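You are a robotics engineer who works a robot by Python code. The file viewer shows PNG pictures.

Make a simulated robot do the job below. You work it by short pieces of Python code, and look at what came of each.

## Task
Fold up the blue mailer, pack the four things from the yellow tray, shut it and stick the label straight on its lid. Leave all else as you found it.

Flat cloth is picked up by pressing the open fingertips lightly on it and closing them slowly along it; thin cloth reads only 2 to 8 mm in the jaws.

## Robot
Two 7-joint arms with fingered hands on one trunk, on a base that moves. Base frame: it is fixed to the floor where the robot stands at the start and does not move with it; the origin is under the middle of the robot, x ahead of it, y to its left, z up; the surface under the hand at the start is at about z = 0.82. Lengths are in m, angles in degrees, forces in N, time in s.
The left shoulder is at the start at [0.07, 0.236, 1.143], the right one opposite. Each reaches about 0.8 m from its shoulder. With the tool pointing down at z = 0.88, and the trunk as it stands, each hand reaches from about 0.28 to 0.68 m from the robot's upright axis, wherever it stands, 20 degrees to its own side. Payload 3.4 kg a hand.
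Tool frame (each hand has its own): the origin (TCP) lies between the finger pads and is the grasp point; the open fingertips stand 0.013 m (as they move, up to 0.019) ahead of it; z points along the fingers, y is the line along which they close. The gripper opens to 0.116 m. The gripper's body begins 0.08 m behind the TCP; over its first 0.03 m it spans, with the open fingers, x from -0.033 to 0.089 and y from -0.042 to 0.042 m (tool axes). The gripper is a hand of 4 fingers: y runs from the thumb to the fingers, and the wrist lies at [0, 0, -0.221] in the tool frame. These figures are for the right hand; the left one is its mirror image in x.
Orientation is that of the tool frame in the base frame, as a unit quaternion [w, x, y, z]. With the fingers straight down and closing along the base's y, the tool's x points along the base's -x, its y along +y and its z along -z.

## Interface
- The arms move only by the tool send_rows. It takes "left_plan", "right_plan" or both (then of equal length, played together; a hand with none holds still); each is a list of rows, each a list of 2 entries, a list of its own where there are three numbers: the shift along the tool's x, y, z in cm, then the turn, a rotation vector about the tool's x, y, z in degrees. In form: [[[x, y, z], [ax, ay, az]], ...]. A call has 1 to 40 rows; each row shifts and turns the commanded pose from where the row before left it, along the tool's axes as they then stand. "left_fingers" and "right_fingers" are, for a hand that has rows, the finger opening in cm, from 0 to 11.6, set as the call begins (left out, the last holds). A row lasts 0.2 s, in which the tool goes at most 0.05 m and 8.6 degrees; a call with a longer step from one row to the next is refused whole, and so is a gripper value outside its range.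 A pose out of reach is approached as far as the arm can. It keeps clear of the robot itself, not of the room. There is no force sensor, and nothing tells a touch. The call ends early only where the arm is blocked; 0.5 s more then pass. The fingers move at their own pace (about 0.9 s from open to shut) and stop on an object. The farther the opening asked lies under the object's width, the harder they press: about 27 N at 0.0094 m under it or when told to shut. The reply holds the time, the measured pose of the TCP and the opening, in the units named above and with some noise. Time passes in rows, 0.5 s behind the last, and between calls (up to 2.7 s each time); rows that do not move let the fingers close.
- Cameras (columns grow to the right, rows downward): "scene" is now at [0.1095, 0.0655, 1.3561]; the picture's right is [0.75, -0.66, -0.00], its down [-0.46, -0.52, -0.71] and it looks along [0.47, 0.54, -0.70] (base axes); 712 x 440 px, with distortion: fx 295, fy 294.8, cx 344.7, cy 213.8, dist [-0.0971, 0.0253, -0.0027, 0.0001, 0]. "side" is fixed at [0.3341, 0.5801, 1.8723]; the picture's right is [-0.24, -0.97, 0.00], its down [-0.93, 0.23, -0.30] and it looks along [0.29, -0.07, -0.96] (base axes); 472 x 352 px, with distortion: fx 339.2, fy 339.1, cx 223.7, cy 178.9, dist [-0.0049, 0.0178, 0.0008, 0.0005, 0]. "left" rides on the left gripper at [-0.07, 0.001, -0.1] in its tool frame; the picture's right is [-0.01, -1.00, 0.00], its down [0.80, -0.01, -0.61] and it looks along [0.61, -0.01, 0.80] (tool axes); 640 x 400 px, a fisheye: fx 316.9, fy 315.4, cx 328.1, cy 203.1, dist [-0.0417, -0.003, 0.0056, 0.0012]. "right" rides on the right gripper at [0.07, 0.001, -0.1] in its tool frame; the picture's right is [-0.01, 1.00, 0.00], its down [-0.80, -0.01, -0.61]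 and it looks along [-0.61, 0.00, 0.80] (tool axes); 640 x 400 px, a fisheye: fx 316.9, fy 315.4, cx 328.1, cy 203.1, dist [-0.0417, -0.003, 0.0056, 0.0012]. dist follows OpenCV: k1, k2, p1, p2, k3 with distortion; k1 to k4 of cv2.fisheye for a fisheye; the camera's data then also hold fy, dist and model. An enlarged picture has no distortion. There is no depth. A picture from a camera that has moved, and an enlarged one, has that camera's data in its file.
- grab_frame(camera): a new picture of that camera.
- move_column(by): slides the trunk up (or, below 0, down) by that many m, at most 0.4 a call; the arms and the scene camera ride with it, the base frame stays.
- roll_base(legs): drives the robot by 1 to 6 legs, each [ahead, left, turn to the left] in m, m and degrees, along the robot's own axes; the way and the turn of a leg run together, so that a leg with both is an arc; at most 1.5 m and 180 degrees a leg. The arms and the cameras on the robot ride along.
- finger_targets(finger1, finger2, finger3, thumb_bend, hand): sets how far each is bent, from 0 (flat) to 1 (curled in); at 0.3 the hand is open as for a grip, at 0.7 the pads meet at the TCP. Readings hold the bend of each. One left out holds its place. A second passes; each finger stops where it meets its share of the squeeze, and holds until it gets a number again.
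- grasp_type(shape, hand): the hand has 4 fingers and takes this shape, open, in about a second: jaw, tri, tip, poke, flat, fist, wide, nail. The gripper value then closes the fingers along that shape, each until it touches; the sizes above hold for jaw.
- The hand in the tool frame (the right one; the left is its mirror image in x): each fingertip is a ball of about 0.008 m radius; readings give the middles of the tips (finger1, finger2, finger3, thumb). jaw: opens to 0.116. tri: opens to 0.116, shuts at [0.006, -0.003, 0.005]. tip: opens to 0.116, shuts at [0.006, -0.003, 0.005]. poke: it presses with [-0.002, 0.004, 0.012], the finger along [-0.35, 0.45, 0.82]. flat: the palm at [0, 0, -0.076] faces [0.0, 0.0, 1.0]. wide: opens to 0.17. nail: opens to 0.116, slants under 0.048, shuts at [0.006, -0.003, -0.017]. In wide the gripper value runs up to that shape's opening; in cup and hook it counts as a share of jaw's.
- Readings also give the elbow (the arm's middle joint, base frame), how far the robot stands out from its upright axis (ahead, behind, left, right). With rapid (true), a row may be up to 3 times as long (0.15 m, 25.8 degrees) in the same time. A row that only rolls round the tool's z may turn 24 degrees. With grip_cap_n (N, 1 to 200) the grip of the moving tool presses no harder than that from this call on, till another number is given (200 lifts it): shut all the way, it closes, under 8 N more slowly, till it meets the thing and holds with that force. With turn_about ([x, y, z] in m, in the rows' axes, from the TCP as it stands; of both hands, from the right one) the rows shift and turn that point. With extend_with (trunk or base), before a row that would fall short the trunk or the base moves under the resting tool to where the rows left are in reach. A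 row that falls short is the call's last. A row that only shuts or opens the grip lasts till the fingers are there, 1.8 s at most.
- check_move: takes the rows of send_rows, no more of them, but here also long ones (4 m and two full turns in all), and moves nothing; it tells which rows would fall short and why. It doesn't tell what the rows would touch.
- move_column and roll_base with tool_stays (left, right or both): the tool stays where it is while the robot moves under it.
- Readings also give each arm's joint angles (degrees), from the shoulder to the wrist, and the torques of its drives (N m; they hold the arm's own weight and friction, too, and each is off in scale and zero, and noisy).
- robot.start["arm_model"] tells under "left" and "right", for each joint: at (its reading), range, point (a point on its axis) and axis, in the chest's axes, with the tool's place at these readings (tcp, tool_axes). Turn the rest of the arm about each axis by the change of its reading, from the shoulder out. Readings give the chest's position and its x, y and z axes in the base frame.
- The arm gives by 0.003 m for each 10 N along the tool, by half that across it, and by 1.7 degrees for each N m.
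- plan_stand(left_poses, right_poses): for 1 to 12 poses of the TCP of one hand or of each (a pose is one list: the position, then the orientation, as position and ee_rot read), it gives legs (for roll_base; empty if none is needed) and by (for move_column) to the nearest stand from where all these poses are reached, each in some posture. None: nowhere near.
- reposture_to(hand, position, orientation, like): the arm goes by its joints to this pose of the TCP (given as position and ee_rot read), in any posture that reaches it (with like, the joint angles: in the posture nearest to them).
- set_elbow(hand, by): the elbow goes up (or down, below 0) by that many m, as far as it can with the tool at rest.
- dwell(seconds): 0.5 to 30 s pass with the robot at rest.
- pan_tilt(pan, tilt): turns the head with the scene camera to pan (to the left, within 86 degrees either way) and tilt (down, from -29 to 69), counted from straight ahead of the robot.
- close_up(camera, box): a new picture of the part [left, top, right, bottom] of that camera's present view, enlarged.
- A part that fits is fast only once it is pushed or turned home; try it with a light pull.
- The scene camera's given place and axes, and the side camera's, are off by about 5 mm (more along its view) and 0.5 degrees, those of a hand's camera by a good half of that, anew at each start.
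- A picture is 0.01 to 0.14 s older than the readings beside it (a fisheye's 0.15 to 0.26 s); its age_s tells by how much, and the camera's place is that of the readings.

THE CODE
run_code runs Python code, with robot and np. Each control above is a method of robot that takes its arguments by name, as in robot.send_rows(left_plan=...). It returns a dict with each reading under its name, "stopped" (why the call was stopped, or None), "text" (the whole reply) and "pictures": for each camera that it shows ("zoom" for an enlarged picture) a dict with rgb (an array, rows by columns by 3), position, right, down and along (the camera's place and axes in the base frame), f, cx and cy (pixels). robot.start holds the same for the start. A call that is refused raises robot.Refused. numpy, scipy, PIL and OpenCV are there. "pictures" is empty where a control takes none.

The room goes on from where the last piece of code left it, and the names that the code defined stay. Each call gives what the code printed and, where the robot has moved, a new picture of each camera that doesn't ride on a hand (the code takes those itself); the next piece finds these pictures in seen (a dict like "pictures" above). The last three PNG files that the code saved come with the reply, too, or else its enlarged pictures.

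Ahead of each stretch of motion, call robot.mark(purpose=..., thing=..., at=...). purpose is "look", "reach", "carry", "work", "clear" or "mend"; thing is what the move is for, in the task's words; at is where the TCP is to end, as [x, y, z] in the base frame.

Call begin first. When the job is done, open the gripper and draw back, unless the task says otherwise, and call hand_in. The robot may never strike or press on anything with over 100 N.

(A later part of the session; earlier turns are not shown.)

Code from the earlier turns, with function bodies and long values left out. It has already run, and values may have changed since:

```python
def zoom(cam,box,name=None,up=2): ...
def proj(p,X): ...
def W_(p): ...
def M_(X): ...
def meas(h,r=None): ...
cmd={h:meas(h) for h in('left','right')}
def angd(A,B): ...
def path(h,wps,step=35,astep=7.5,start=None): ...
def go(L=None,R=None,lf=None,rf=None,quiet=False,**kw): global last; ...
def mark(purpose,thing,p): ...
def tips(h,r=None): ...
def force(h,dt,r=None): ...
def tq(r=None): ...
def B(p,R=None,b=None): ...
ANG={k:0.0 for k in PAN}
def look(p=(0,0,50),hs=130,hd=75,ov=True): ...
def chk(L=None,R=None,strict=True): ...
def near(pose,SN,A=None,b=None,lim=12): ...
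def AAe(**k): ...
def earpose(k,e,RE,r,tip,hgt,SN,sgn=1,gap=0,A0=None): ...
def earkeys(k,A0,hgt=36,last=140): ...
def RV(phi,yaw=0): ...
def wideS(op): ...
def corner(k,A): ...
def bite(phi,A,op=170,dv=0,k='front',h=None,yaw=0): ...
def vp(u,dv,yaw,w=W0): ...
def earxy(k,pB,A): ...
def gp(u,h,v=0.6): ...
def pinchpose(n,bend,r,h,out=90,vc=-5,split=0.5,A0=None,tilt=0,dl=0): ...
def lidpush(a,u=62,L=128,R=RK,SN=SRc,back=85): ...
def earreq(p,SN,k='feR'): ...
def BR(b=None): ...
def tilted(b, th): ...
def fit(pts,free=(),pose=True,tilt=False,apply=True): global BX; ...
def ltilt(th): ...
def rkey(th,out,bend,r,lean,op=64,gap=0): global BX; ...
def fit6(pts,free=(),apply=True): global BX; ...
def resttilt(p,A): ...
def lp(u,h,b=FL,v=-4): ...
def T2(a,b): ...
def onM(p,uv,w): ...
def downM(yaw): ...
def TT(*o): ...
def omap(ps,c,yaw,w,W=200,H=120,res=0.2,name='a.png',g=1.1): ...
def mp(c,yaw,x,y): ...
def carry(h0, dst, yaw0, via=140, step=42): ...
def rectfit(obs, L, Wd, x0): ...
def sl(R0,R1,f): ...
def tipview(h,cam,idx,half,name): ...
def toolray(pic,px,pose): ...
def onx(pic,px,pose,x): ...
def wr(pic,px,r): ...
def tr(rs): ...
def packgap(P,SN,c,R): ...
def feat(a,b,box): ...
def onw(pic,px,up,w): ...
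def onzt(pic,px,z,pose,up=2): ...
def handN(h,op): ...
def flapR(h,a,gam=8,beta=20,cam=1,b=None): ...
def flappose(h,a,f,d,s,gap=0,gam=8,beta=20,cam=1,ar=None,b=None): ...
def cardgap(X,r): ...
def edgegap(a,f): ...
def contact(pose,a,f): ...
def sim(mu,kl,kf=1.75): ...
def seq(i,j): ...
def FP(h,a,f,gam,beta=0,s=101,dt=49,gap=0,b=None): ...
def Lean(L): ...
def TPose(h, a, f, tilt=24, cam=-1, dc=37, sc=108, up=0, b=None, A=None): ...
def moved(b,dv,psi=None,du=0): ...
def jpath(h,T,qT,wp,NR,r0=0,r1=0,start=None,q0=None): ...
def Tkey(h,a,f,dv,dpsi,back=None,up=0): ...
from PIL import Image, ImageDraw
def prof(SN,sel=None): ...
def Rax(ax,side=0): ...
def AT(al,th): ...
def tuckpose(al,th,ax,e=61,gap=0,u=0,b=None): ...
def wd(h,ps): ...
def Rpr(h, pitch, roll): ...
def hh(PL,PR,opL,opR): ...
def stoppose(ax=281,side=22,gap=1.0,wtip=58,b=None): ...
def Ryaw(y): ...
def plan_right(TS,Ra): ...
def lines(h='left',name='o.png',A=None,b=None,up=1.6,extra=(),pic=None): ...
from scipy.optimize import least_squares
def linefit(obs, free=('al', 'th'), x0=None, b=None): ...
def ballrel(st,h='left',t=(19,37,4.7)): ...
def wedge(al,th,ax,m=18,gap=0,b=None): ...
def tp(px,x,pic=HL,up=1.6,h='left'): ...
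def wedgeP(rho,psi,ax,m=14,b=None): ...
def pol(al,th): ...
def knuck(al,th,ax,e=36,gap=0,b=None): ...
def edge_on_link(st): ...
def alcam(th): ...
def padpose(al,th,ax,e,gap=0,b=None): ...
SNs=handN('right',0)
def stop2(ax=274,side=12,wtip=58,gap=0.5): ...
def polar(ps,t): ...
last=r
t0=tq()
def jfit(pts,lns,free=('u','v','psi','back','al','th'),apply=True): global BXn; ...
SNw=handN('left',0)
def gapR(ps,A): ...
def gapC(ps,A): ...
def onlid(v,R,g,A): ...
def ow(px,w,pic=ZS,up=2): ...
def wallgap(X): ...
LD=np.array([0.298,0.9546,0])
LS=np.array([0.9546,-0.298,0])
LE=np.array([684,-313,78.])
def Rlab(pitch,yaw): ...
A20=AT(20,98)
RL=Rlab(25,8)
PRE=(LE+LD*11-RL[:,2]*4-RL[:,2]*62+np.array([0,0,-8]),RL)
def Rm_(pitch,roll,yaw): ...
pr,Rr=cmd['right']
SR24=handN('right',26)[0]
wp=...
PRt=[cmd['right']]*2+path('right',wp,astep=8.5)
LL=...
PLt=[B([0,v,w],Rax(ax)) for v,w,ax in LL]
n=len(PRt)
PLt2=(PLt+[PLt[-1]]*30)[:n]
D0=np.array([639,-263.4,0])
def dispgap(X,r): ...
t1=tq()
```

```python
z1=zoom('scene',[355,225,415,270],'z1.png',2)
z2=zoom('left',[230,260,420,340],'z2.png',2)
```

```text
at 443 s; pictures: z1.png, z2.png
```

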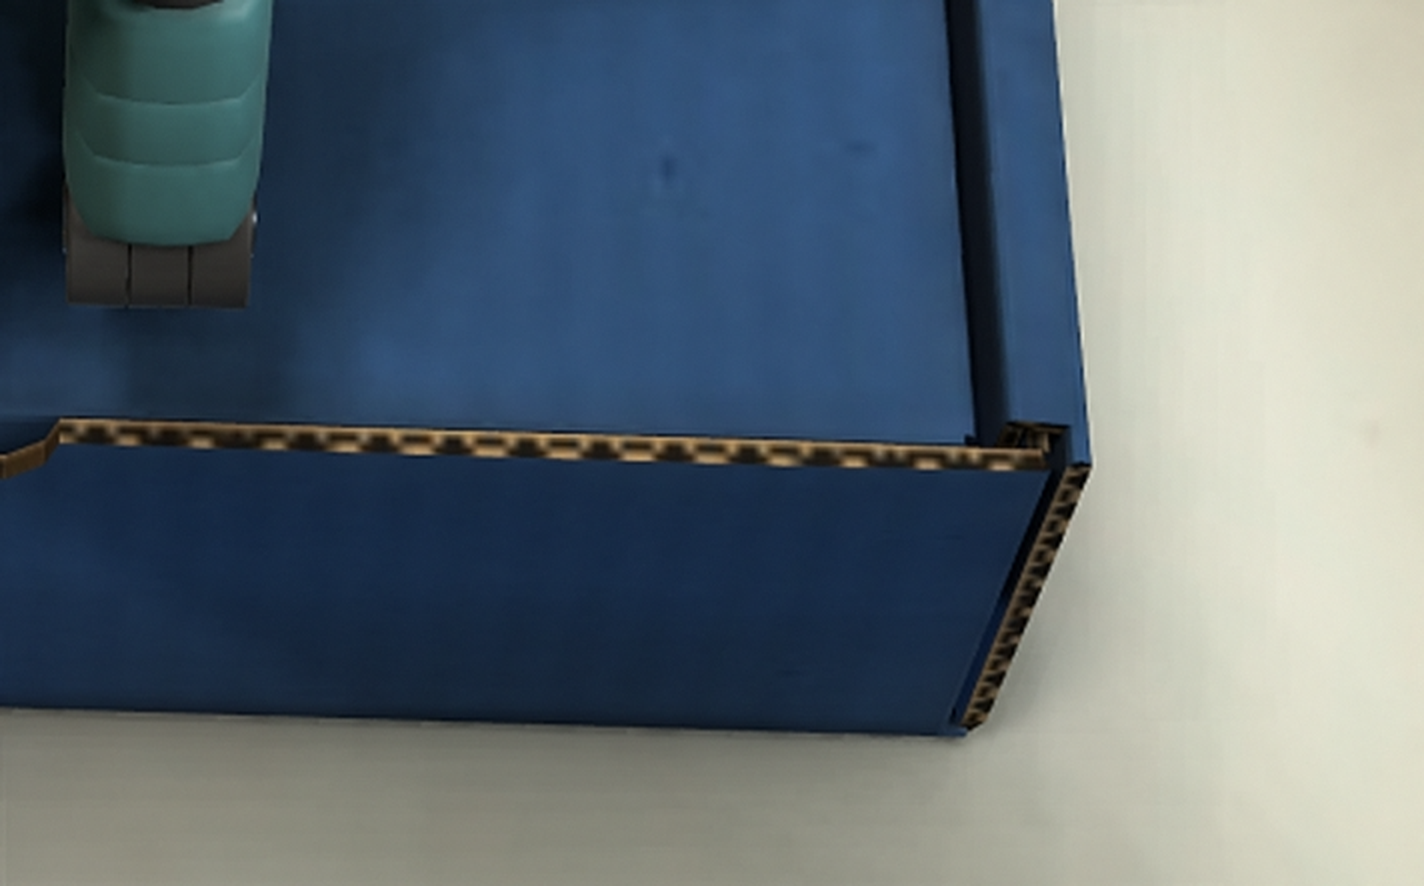

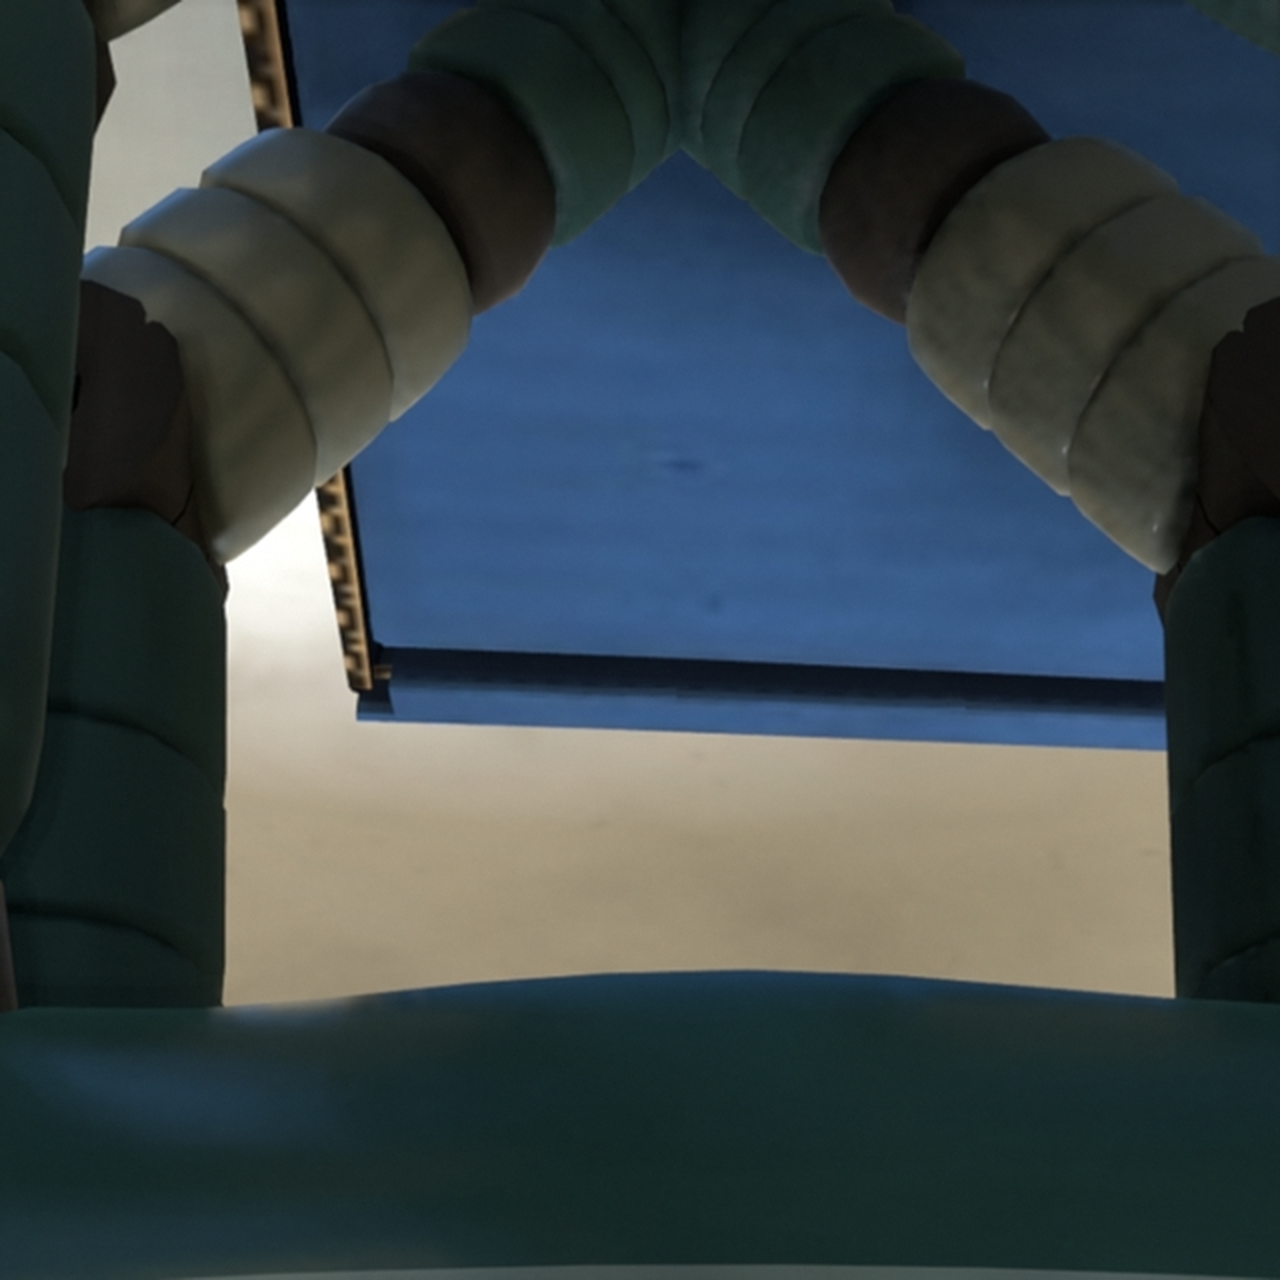

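```python
PR2=PRt[16:]+[PRt[-1]]
PL2=path('left',[(B([0,-48,104]),cmd['left'][1],12),(B([-20,-35,140]),cmd['left'][1],25),(B([-85,20,165]),cmd['left'][1],30)])
PL2=(PL2+[PL2[-1]]*30)[:len(PR2)]
chk(L=PL2,R=PR2)
mark("reach","label",PRE[0])
go(L=PL2,R=PR2,rf=30)
look([0,-20,78])
HR=robot.grab_frame(camera='right')['pictures']['right']
Image.fromarray(HR['rgb']).resize((1280,800),Image.LANCZOS).save('hr.png')
```

```text
21 rows: every row is in reach
  >> left joints allow a turn about the tool's z of: [50.0, -290.0]
  >> right joints allow a turn about the tool's z of: [260.0, -80.0]
left at [-181.4   45.6  164.9] err [-0.3 -0.  -0.1] ang 0.1 open 0.0 q [85.6, 26.3, -90.8, 89.6, 87.7, -88.0, -118.2] tq [13.62, -1.3, 7.16, 0.0, -0.12, -0.03, -0.07]
right at [ 663.3 -356.1   96.9] err [ 1.6  0.4 -1. ] ang 0.7 open 30.5 q [-27.0, 28.5, 98.9, 56.3, 87.6, -75.3, -84.6] tq [-5.68, 9.77, 1.78, 4.24, 0.87, 0.17, 0.06]
at 448 s; pictures: scene, side, a.png, b.png, hr.png
```

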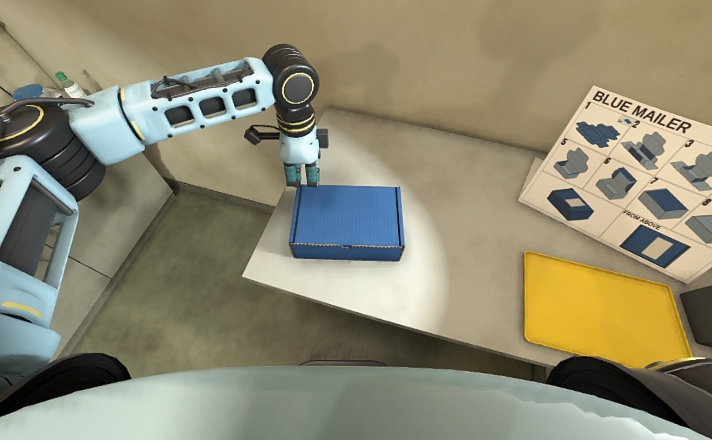

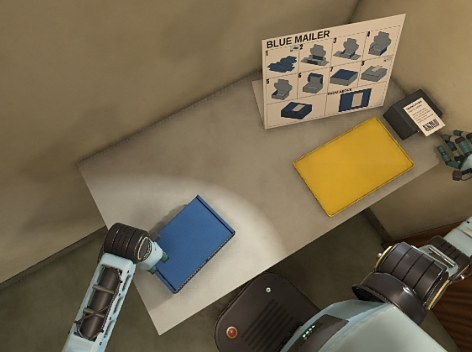

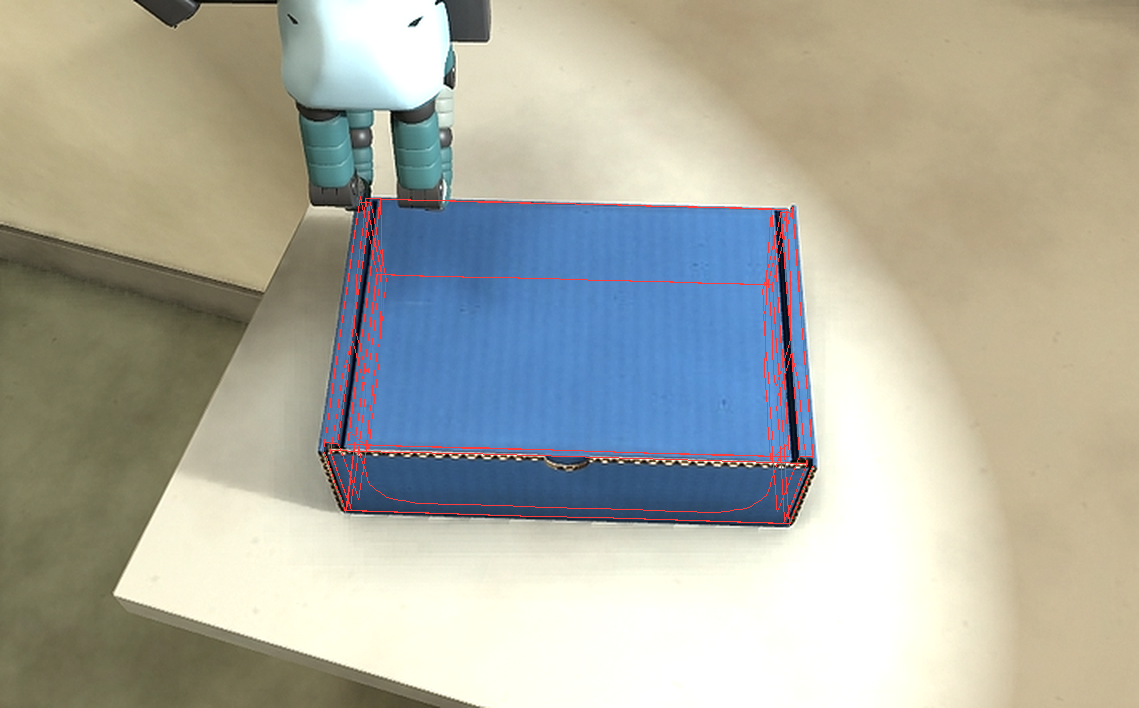

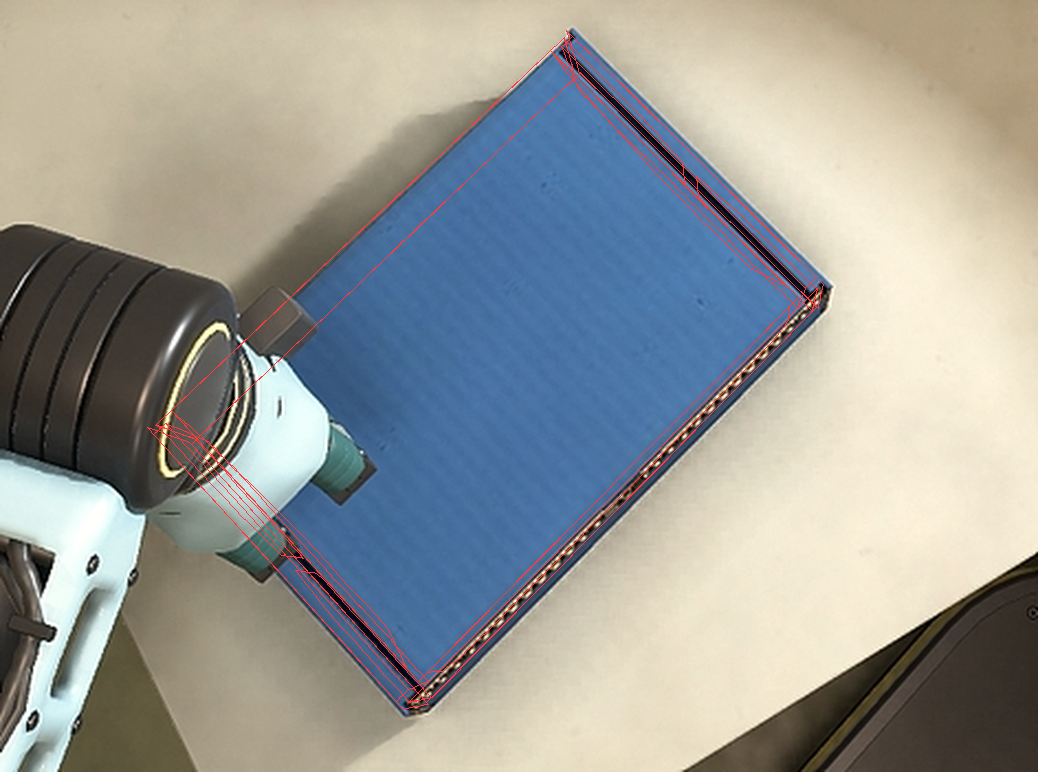

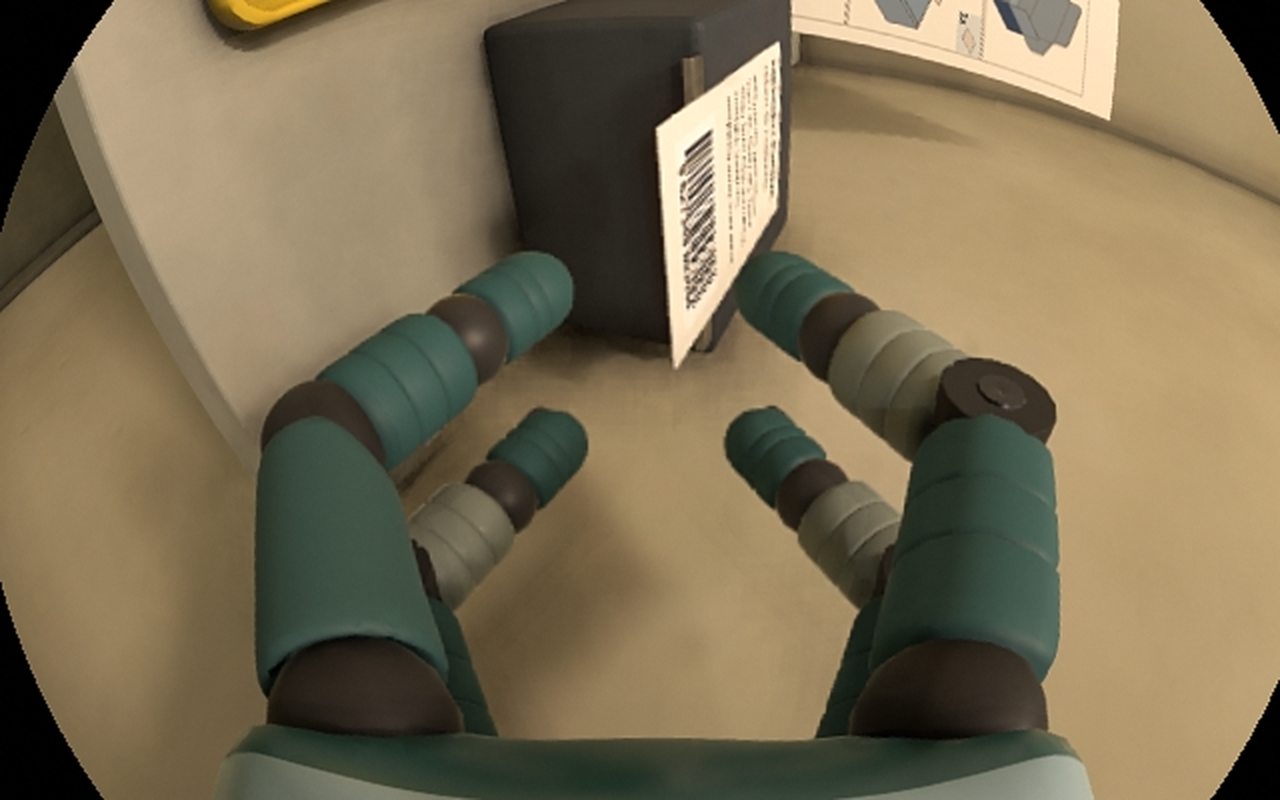

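```python
ZH=zoom('right',[235,0,425,200],'z1.png',2)
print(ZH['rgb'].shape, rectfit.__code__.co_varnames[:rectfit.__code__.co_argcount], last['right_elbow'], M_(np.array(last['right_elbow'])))
ZS2=zoom('side',[400,85,472,185],'z2.png',2)
```

```text
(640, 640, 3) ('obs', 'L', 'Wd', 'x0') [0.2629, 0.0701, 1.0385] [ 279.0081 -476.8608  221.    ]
at 448 s; pictures: z1.png, z2.png
```

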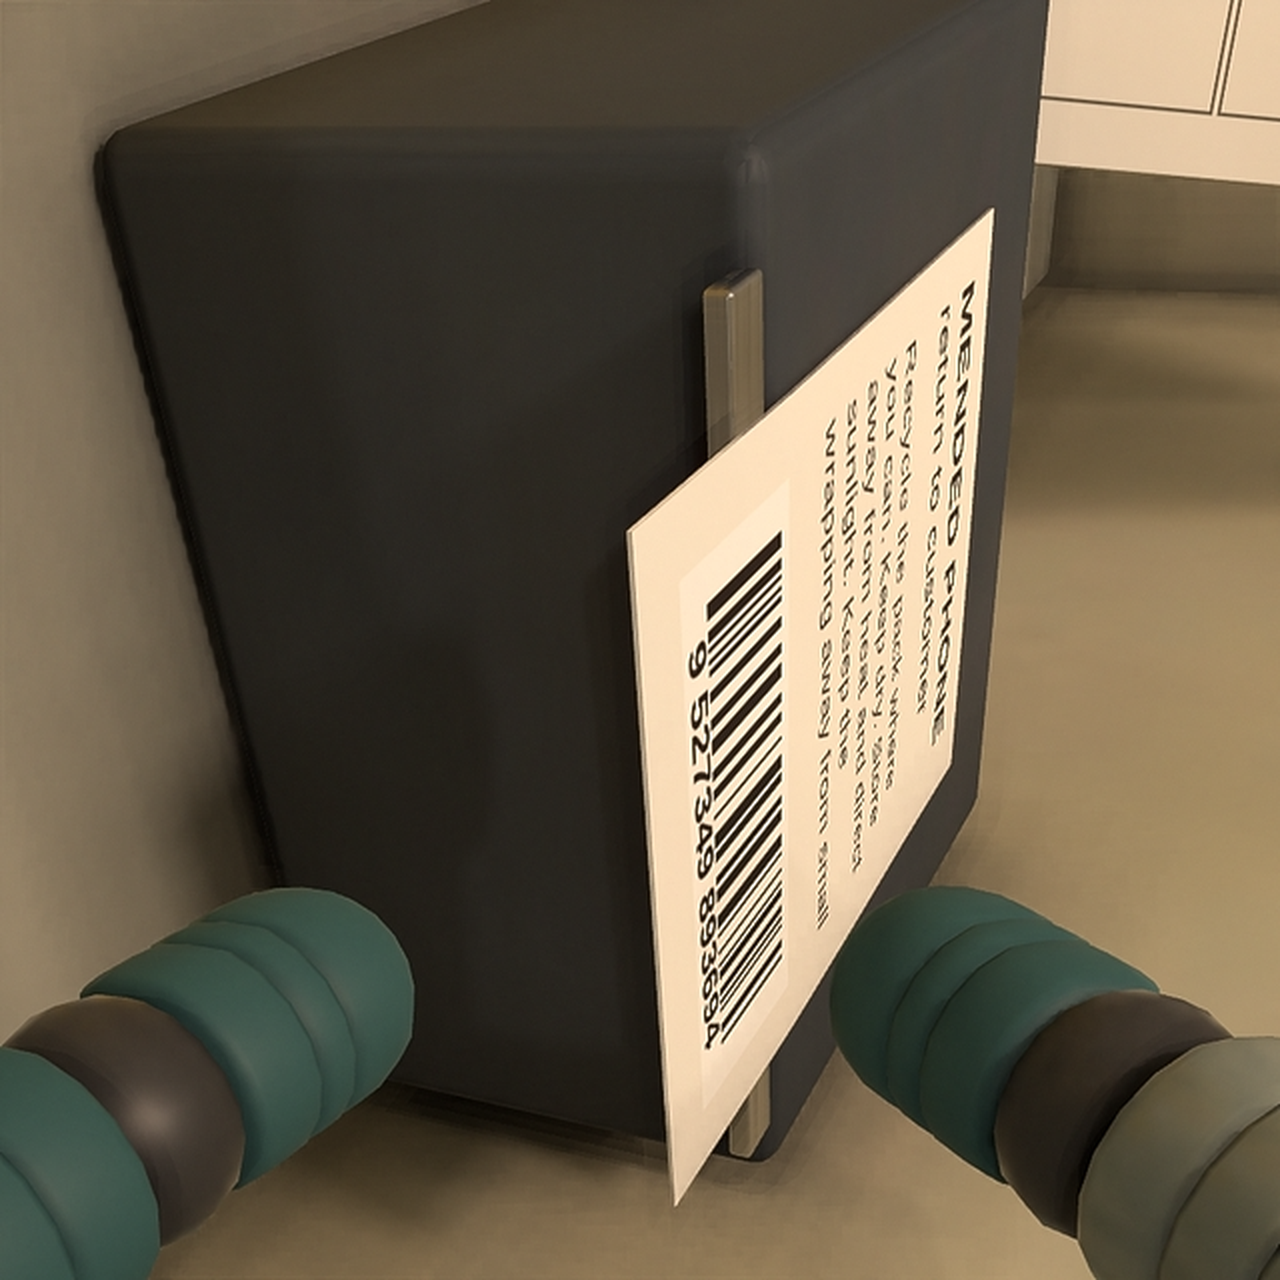

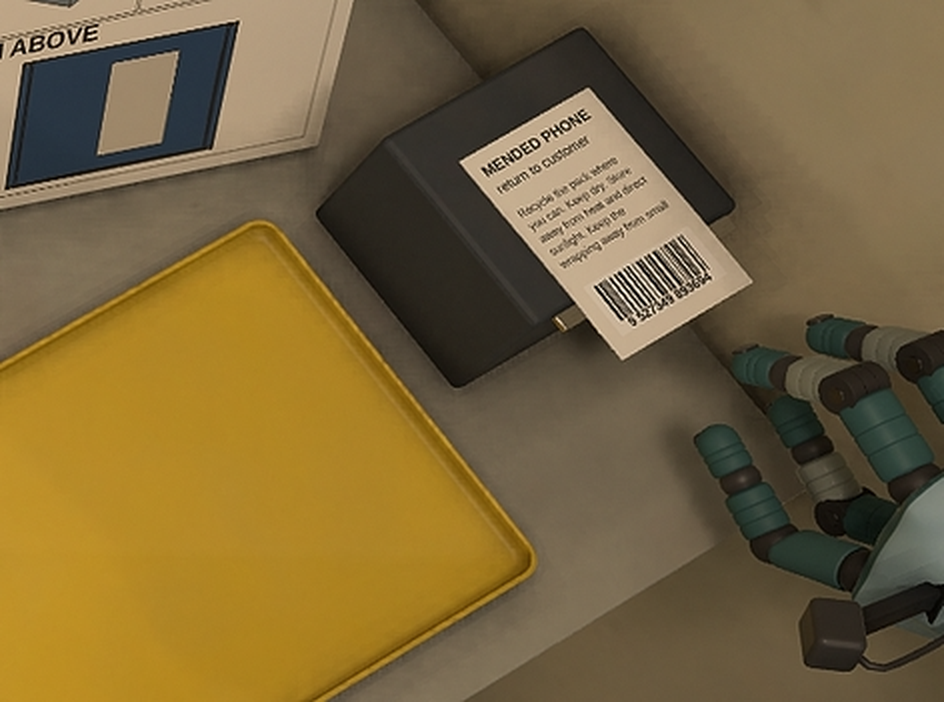

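```python
obsH=[(632,531),(677,1205),(949,771),(993,209)]  # near-left, near-right, far-right, far-left
def labfit(pic,obs,up,L=114.,Wd=76.,x0=None,fixW=True):
    def corners(x):
        c=np.array(x[:3]); d=Ryaw(x[3])@np.array([0,1.,0]); s=np.cross(d,[0,0,1.])
        return [c-s*Wd/2,c+s*Wd/2,c+s*Wd/2+d*x[4],c-s*Wd/2+d*x[4]]
    def res(x): return np.concatenate([np.array(proj(pic,W_(X)))*up+up/2-0.5-np.array(o) for X,o in zip(corners(x),obs)])
    r=least_squares(res,x0 or [684,-313,78,-17,114],method='lm'); print(np.round(r.x,1),np.round(r.fun,1)); return r.x,corners(r.x)
xl,CL=labfit(ZH,obsH,2)
d_=Ryaw(xl[3])@np.array([0,1.,0]); s_=np.cross(d_,[0,0,1.])
for nm,px,w in (('bar front top',(727,293),xl[2]-0.5),('bar back',(761,270),xl[2]-0.5),('bar right',(750,1156),xl[2]-0.5),('disp bottom',(100,165),0)):
    X=onw(ZH,px,2,w); print(nm,np.round(X,1),round((X-xl[:3])@d_,1),round((X-xl[:3])@s_,1))
print(np.round([(t-xl[:3])@np.c_[s_,d_,[0,0,1]] for t in tips('right')],1))
```

```text
[ 681.6 -310.7   78.6  -16.9  112.2] [ 1.  -0.9  0.4  1.9  0.2 -2.1 -2.2  1. ]
bar front top [ 640.8 -273.8   78.1] 23.4 -49.8
bar back [ 643.4 -265.9   78.1] 31.8 -49.6
bar right [ 736.1 -302.    78.1] 24.2 49.6
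disp bottom [ 639.1 -257.8    0. ] 38.2 -56.0
[[-21.  -31.9  37.3]
 [ 16.5 -37.7  37.5]
 [ 14.4 -56.3  -4.1]
 [-24.5 -52.3  -4.1]]
at 448 s; pictures: none, as the robot has not moved
```

```python
LE=np.array(xl[:3]); LD=d_; LS=s_
RG=Rlab(16,8)
def labpose(depth,up,R): return (LE+LD*depth+np.array([0,0,up])-R[:,2]*4.3,R)
P=[labpose(-30,6,sl(cmd['right'][1],RG,0.7)),labpose(-10,2,RG),labpose(4,1.5,RG),labpose(11.5,1.5,RG)]
S30=handN('right',30)[0]
for x in P:
    X=x[0]+S30[:,:3]@x[1].T; q=(X-LE)@np.c_[LS,LD,[0,0,1]]
    dl=(np.linalg.norm(np.maximum(0,np.maximum(np.array([-38,0,-0.3])-q,q-np.array([38,114,0.3]))),axis=1)-S30[:,3]).min()
    db=(np.linalg.norm(np.maximum(0,np.maximum(np.array([-50,23,-5])-q,q-np.array([50,32,0]))),axis=1)-S30[:,3]).min()
    dd=(np.linalg.norm(np.maximum(0,np.maximum(np.array([-58,31,-80])-q,q-np.array([58,140,0]))),axis=1)-S30[:,3]).min()
    print(round(dl),round(db),round(dd),'wall',round((wallgap(X)-S30[:,3]).min()),round(wd('right',x)))
chk(R=P)
mark("reach","label",P[-1][0])
go(R=P+[P[-1]])
ZH=zoom('right',[235,20,425,260],'z1.png',2)
print(np.round([(t-LE)@np.c_[LS,LD,[0,0,1]] for t in tips('right')],1))
```

```text
25 39 46 wall 24 551
16 25 30 wall 24 557
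13 17 19 wall 24 558
13 13 11 wall 24 558
4 rows: every row is in reach
  >> right joints allow a turn about the tool's z of: [270.0, -70.0]
left at [-180.8   46.2  164.4] err [ 0.4  0.6 -0.6] ang 0.1 open 0.0 q [85.3, 26.3, -91.0, 89.5, 87.5, -87.7, -118.3] tq [13.13, -0.91, 7.06, 0.65, -0.15, 0.03, -0.11]
right at [ 682.9 -301.8   79.8] err [-0.4  1.7 -1.5] ang 0.4 open 30.5 q [-18.5, 36.0, 97.8, 39.5, 91.2, -72.7, -98.2] tq [-3.26, 11.32, 0.71, 4.03, 0.97, -0.11, 0.09]
[[-18.6  22.8  22.2]
 [ 18.9  17.2  22.2]
 [ 17.8   4.7 -21.6]
 [-21.2   8.6 -21.9]]
at 450 s; pictures: scene, side, z1.png
```

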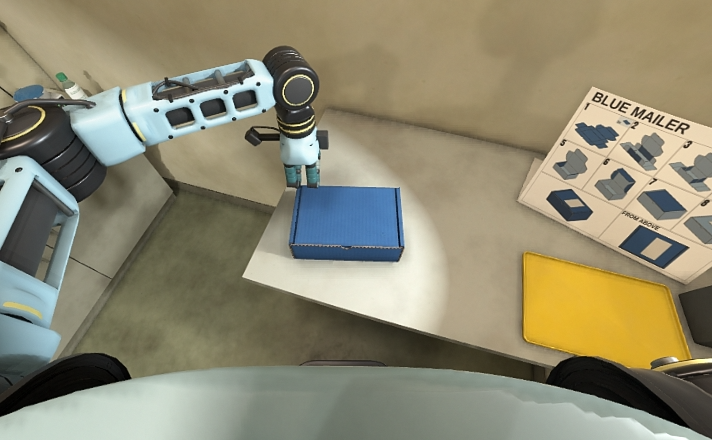

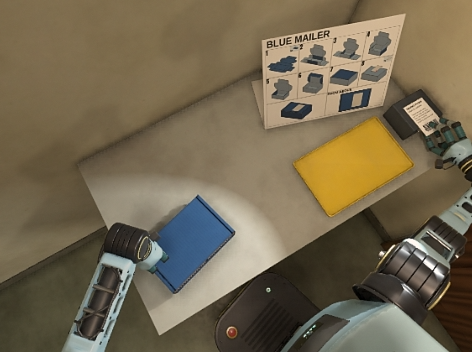

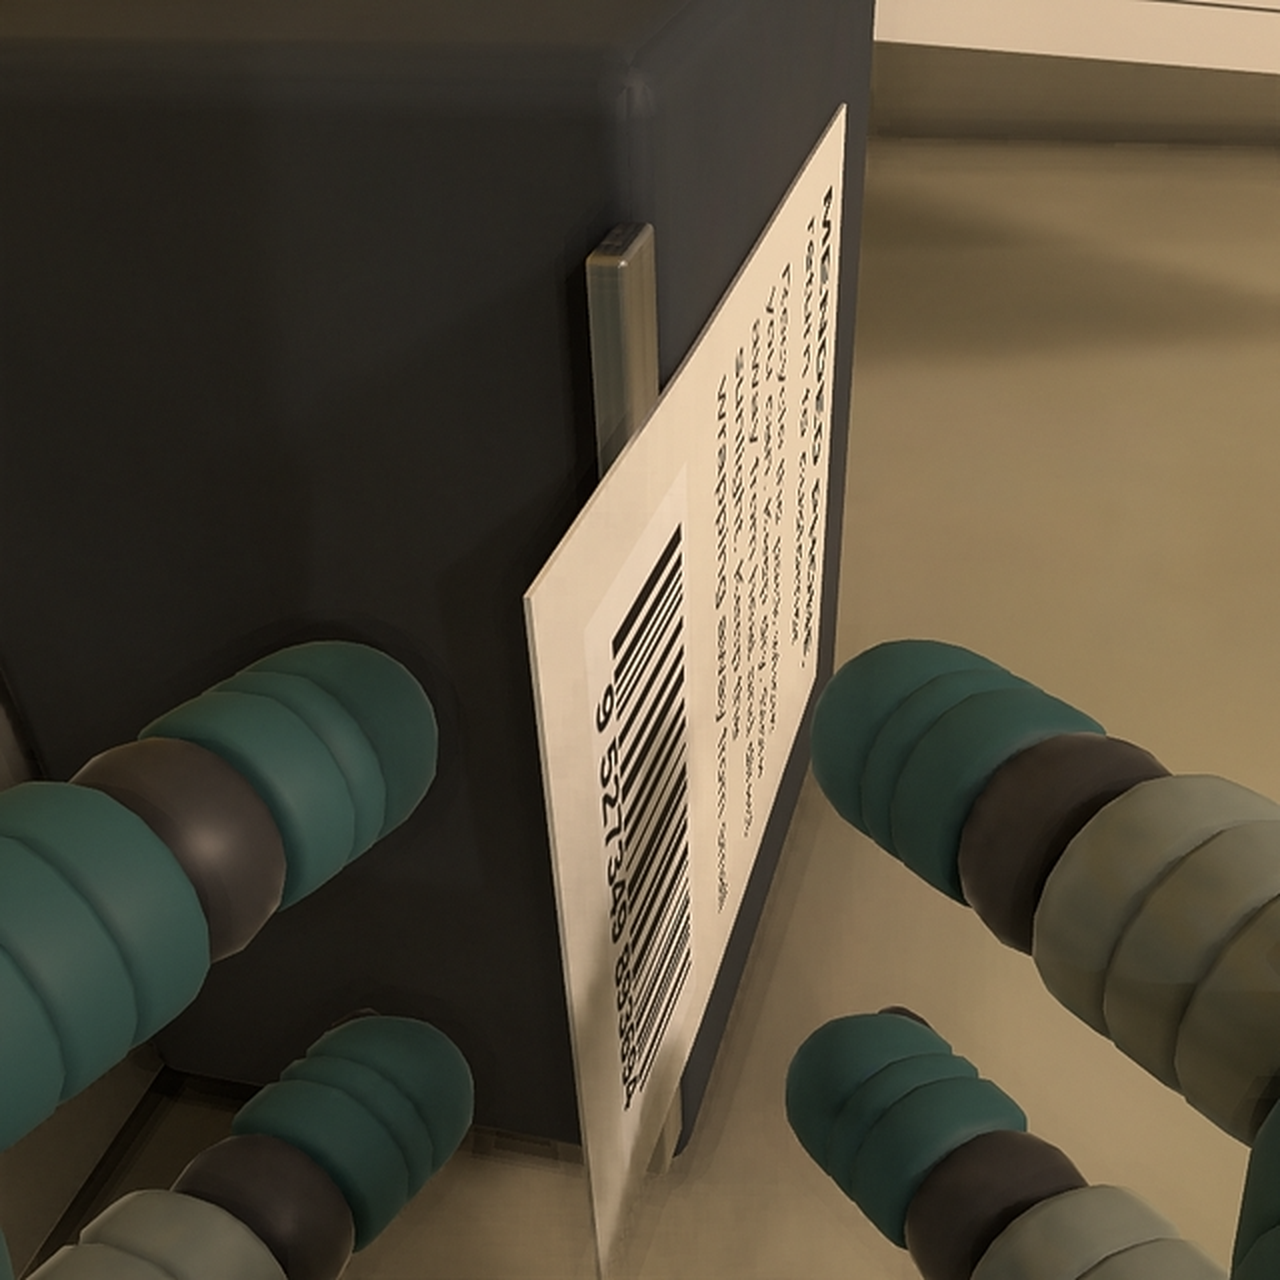

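```python
for X,o in ((CL[0],(528,597)),(CL[3],(845,104)),(CL[1],(603,1283))):
    print(np.round(np.array(proj(ZH,W_(X)))*2+0.5-np.array(o),1), np.round(onw(ZH,o,2,LE[2])-X,1))
mark("reach","label",cmd['right'][0])
go(R=[cmd['right']],rf=0)
print(last['right_fingertips'])
ZH=zoom('right',[235,20,425,260],'z1.png',2)
```

```text
[ 4.8 16.9] [-1.5 -0.1  0. ]
[-6.  18.2] [0.2 3.9 0. ]
[ 4.3 15.8] [-3.8  0.4  0. ]
  >> right joints allow a turn about the tool's z of: [270.0, -70.0]
left at [-180.9   46.3  164.3] err [ 0.2  0.7 -0.7] ang 0.1 open 0.0 q [85.3, 26.2, -91.0, 89.4, 87.4, -87.7, -118.3] tq [13.29, -0.62, 6.94, 0.59, -0.17, 0.02, -0.12]
right at [ 683.4 -300.4   80.5] err [ 0.2  3.1 -0.8] ang 0.3 open 0.0 q [-18.4, 36.0, 97.8, 39.6, 91.3, -72.8, -98.2] tq [-3.84, 9.67, 0.4, 2.74, 0.32, -0.25, 0.01]
[[0.0195, 0.0059, 0.0056], [-0.0188, 0.006, 0.0036], [-0.0194, -0.0042, 0.0035], [0.0191, -0.0055, 0.0049]]
at 452 s; pictures: scene, side, z1.png
```

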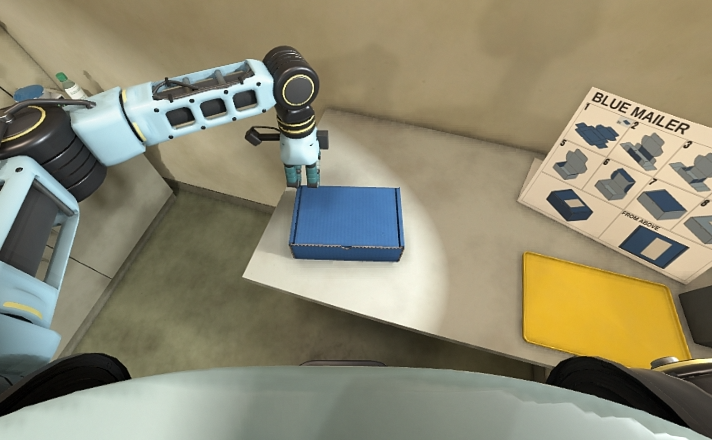

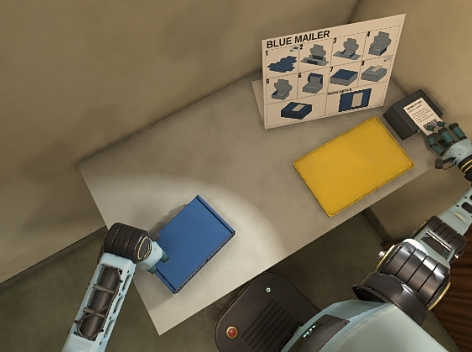

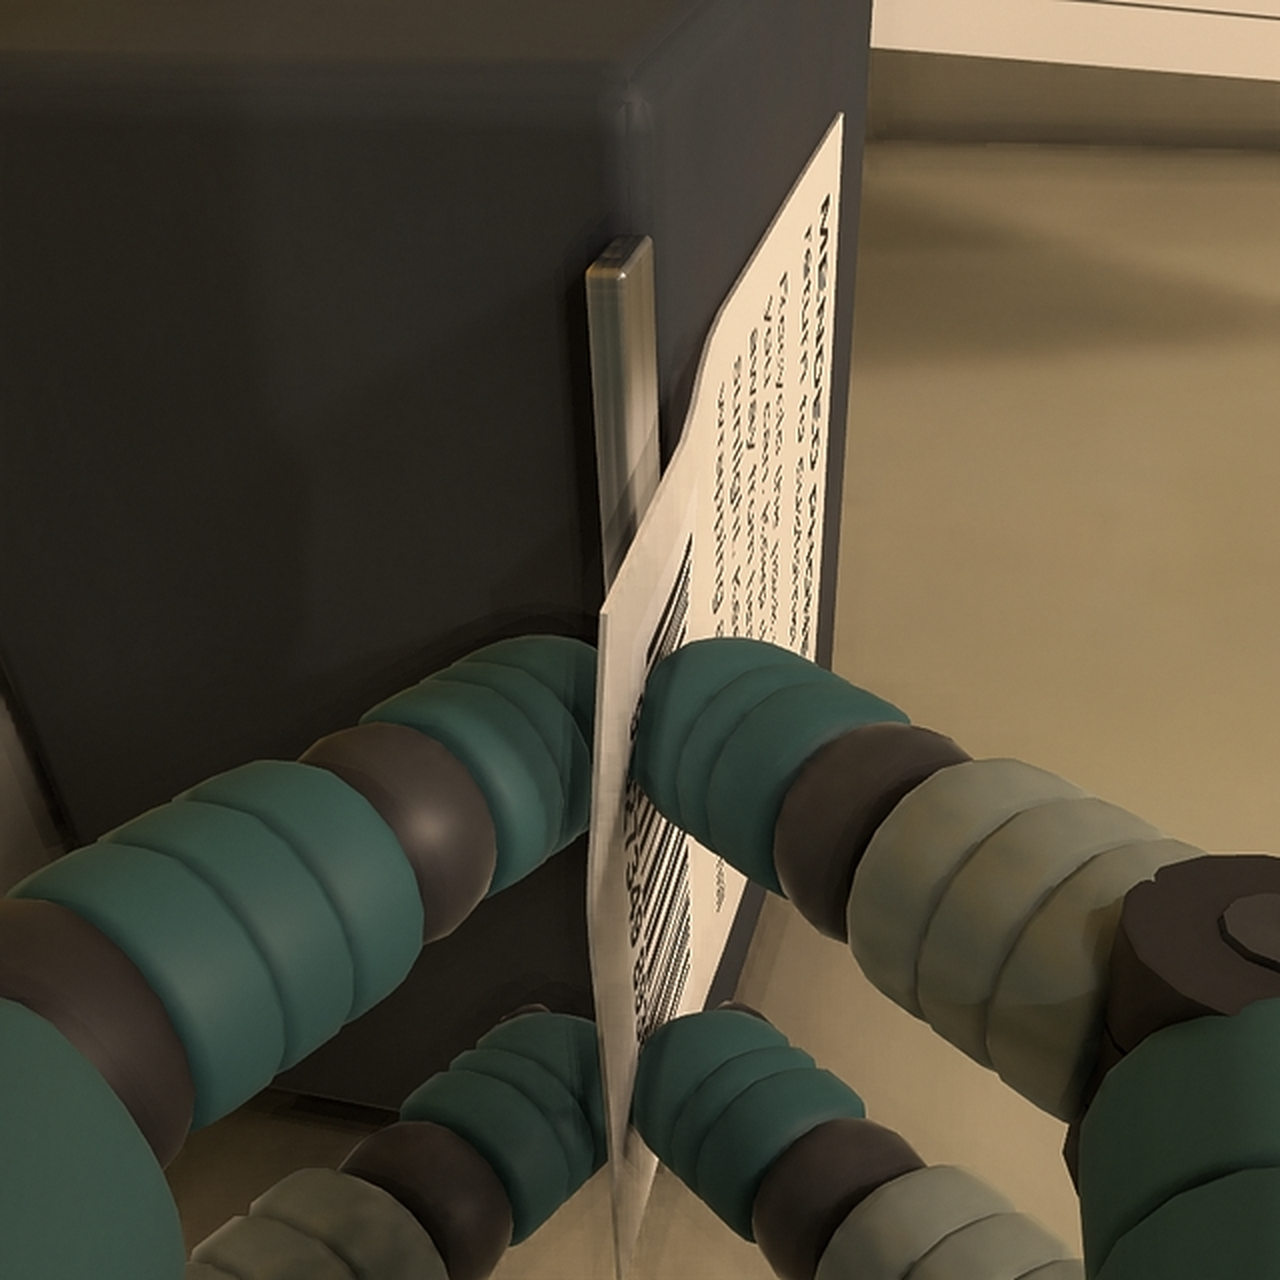

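```python
P=[labpose(d,u,Rlab(pt,y)) for d,u,pt,y in [(11,7,19,8),(11,16,24,8),(16,29,30,8),(24,44,35,9),(32,59,39,10),(39,74,41,11),(42,92,41,12),(38,115,39,13),(28,138,36,14)]]
for x in P:
    X=x[0]+SNs[0][:,:3]@x[1].T; q=(X-LE)@np.c_[LS,LD,[0,0,1]]; r_=SNs[0][:,3]
    db=(np.linalg.norm(np.maximum(0,np.maximum(np.array([-50,23,-5])-q,q-np.array([50,32,0]))),axis=1)-r_).min()
    print(round(db),'wall',round((wallgap(X)-r_).min()),round(wd('right',x)),end='; ')
chk(R=P)
mark("work","label",P[-1][0])
go(R=P+[P[-1]]*2)
HR=robot.grab_frame(camera='right')['pictures']['right']
Image.fromarray(HR['rgb']).resize((1280,800),Image.LANCZOS).save('hr.png')
ZS2=zoom('side',[385,70,472,170],'z2.png',2)
```

```text
-1 wall 24 550; 2 wall 23 539; 14 wall 22 527; 28 wall 23 516; 43 wall 24 509; 58 wall 25 504; 76 wall 27 498; 99 wall 29 489; 122 wall 32 480; 9 rows: every row is in reach
  >> right joints allow a turn about the tool's z of: [280.0, -120.0]
left at [-180.5   46.4  164.3] err [ 0.7  0.8 -0.7] ang 0.1 open 0.0 q [85.3, 26.2, -91.0, 89.4, 87.5, -87.7, -118.3] tq [13.35, -0.49, 7.12, 0.85, -0.1, 0.01, -0.13]
right at [ 688.3 -285.3  216.3] err [ 0.4  1.6 -2.8] ang 0.3 open 0.0 q [-32.0, 36.0, 93.1, 79.1, 72.1, -74.5, -45.8] tq [-3.59, 10.88, 3.43, 3.58, 0.74, 0.42, -0.01]
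at 454 s; pictures: scene, side, hr.png, z2.png
```

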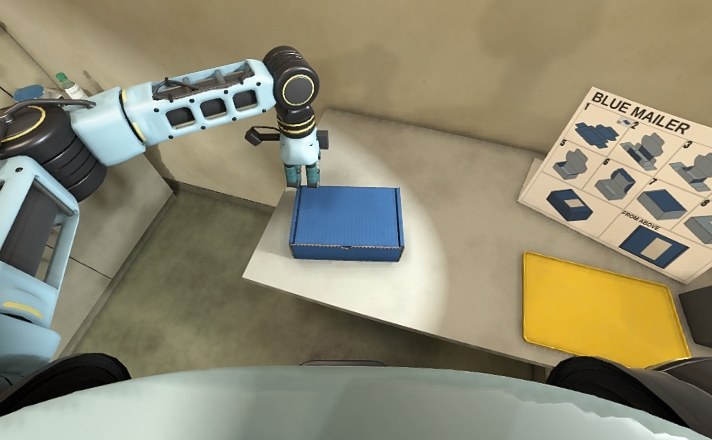

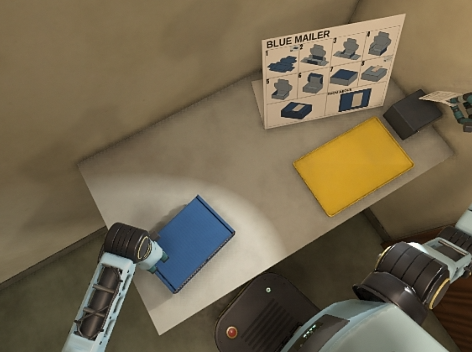

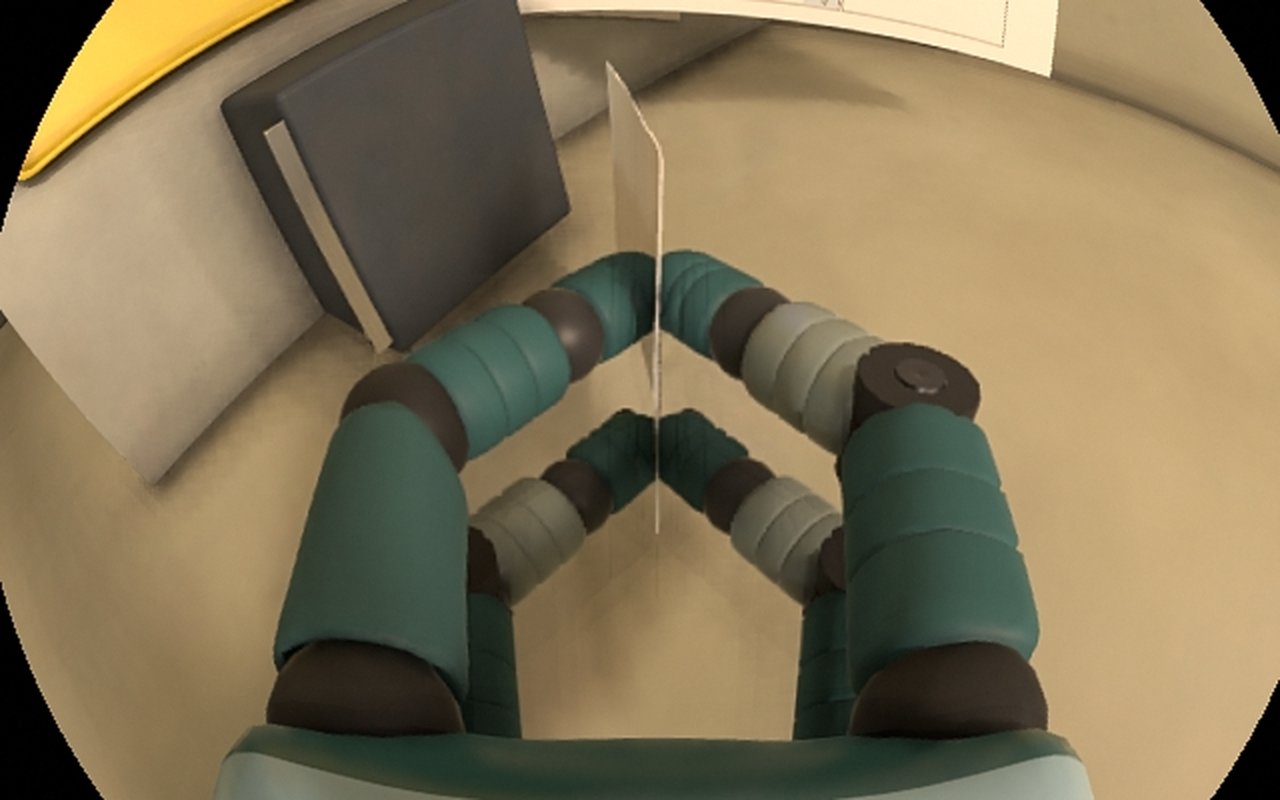

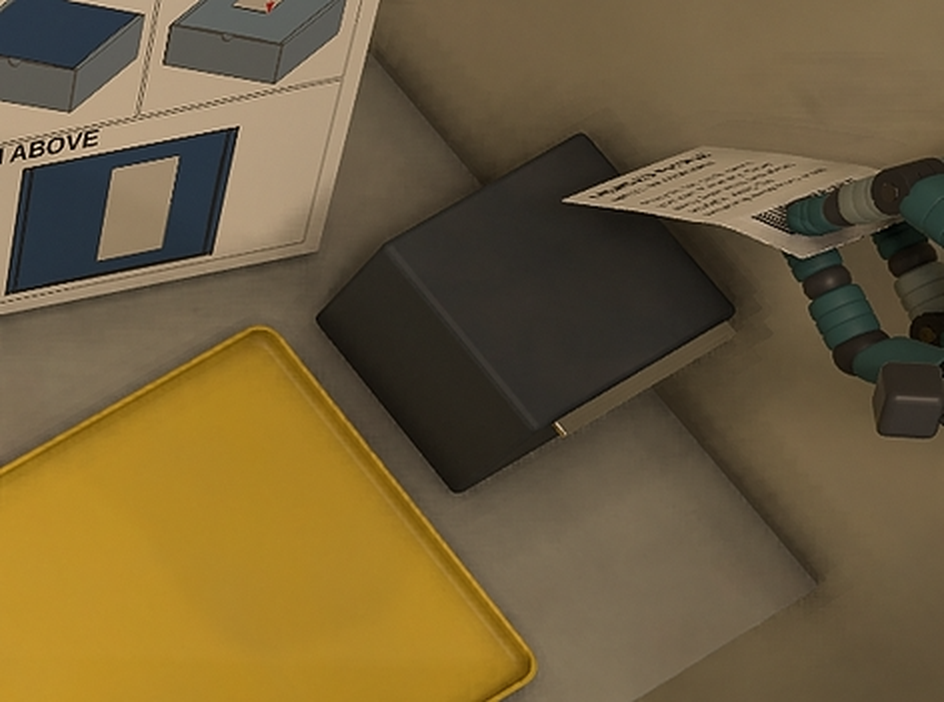

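```python
look([0,-20,78],ov=False)
p,R=meas('right')
X,e=TT((ZS2,(563,201),2),(HR,(608,62),2)); print('far-left in tool',np.round((X-p)@R,1),e)
```

```text
far-left in tool [ 51.3 -11.7  89.9] [0.7 0.7]
at 454 s; pictures: a.png, b.png
```

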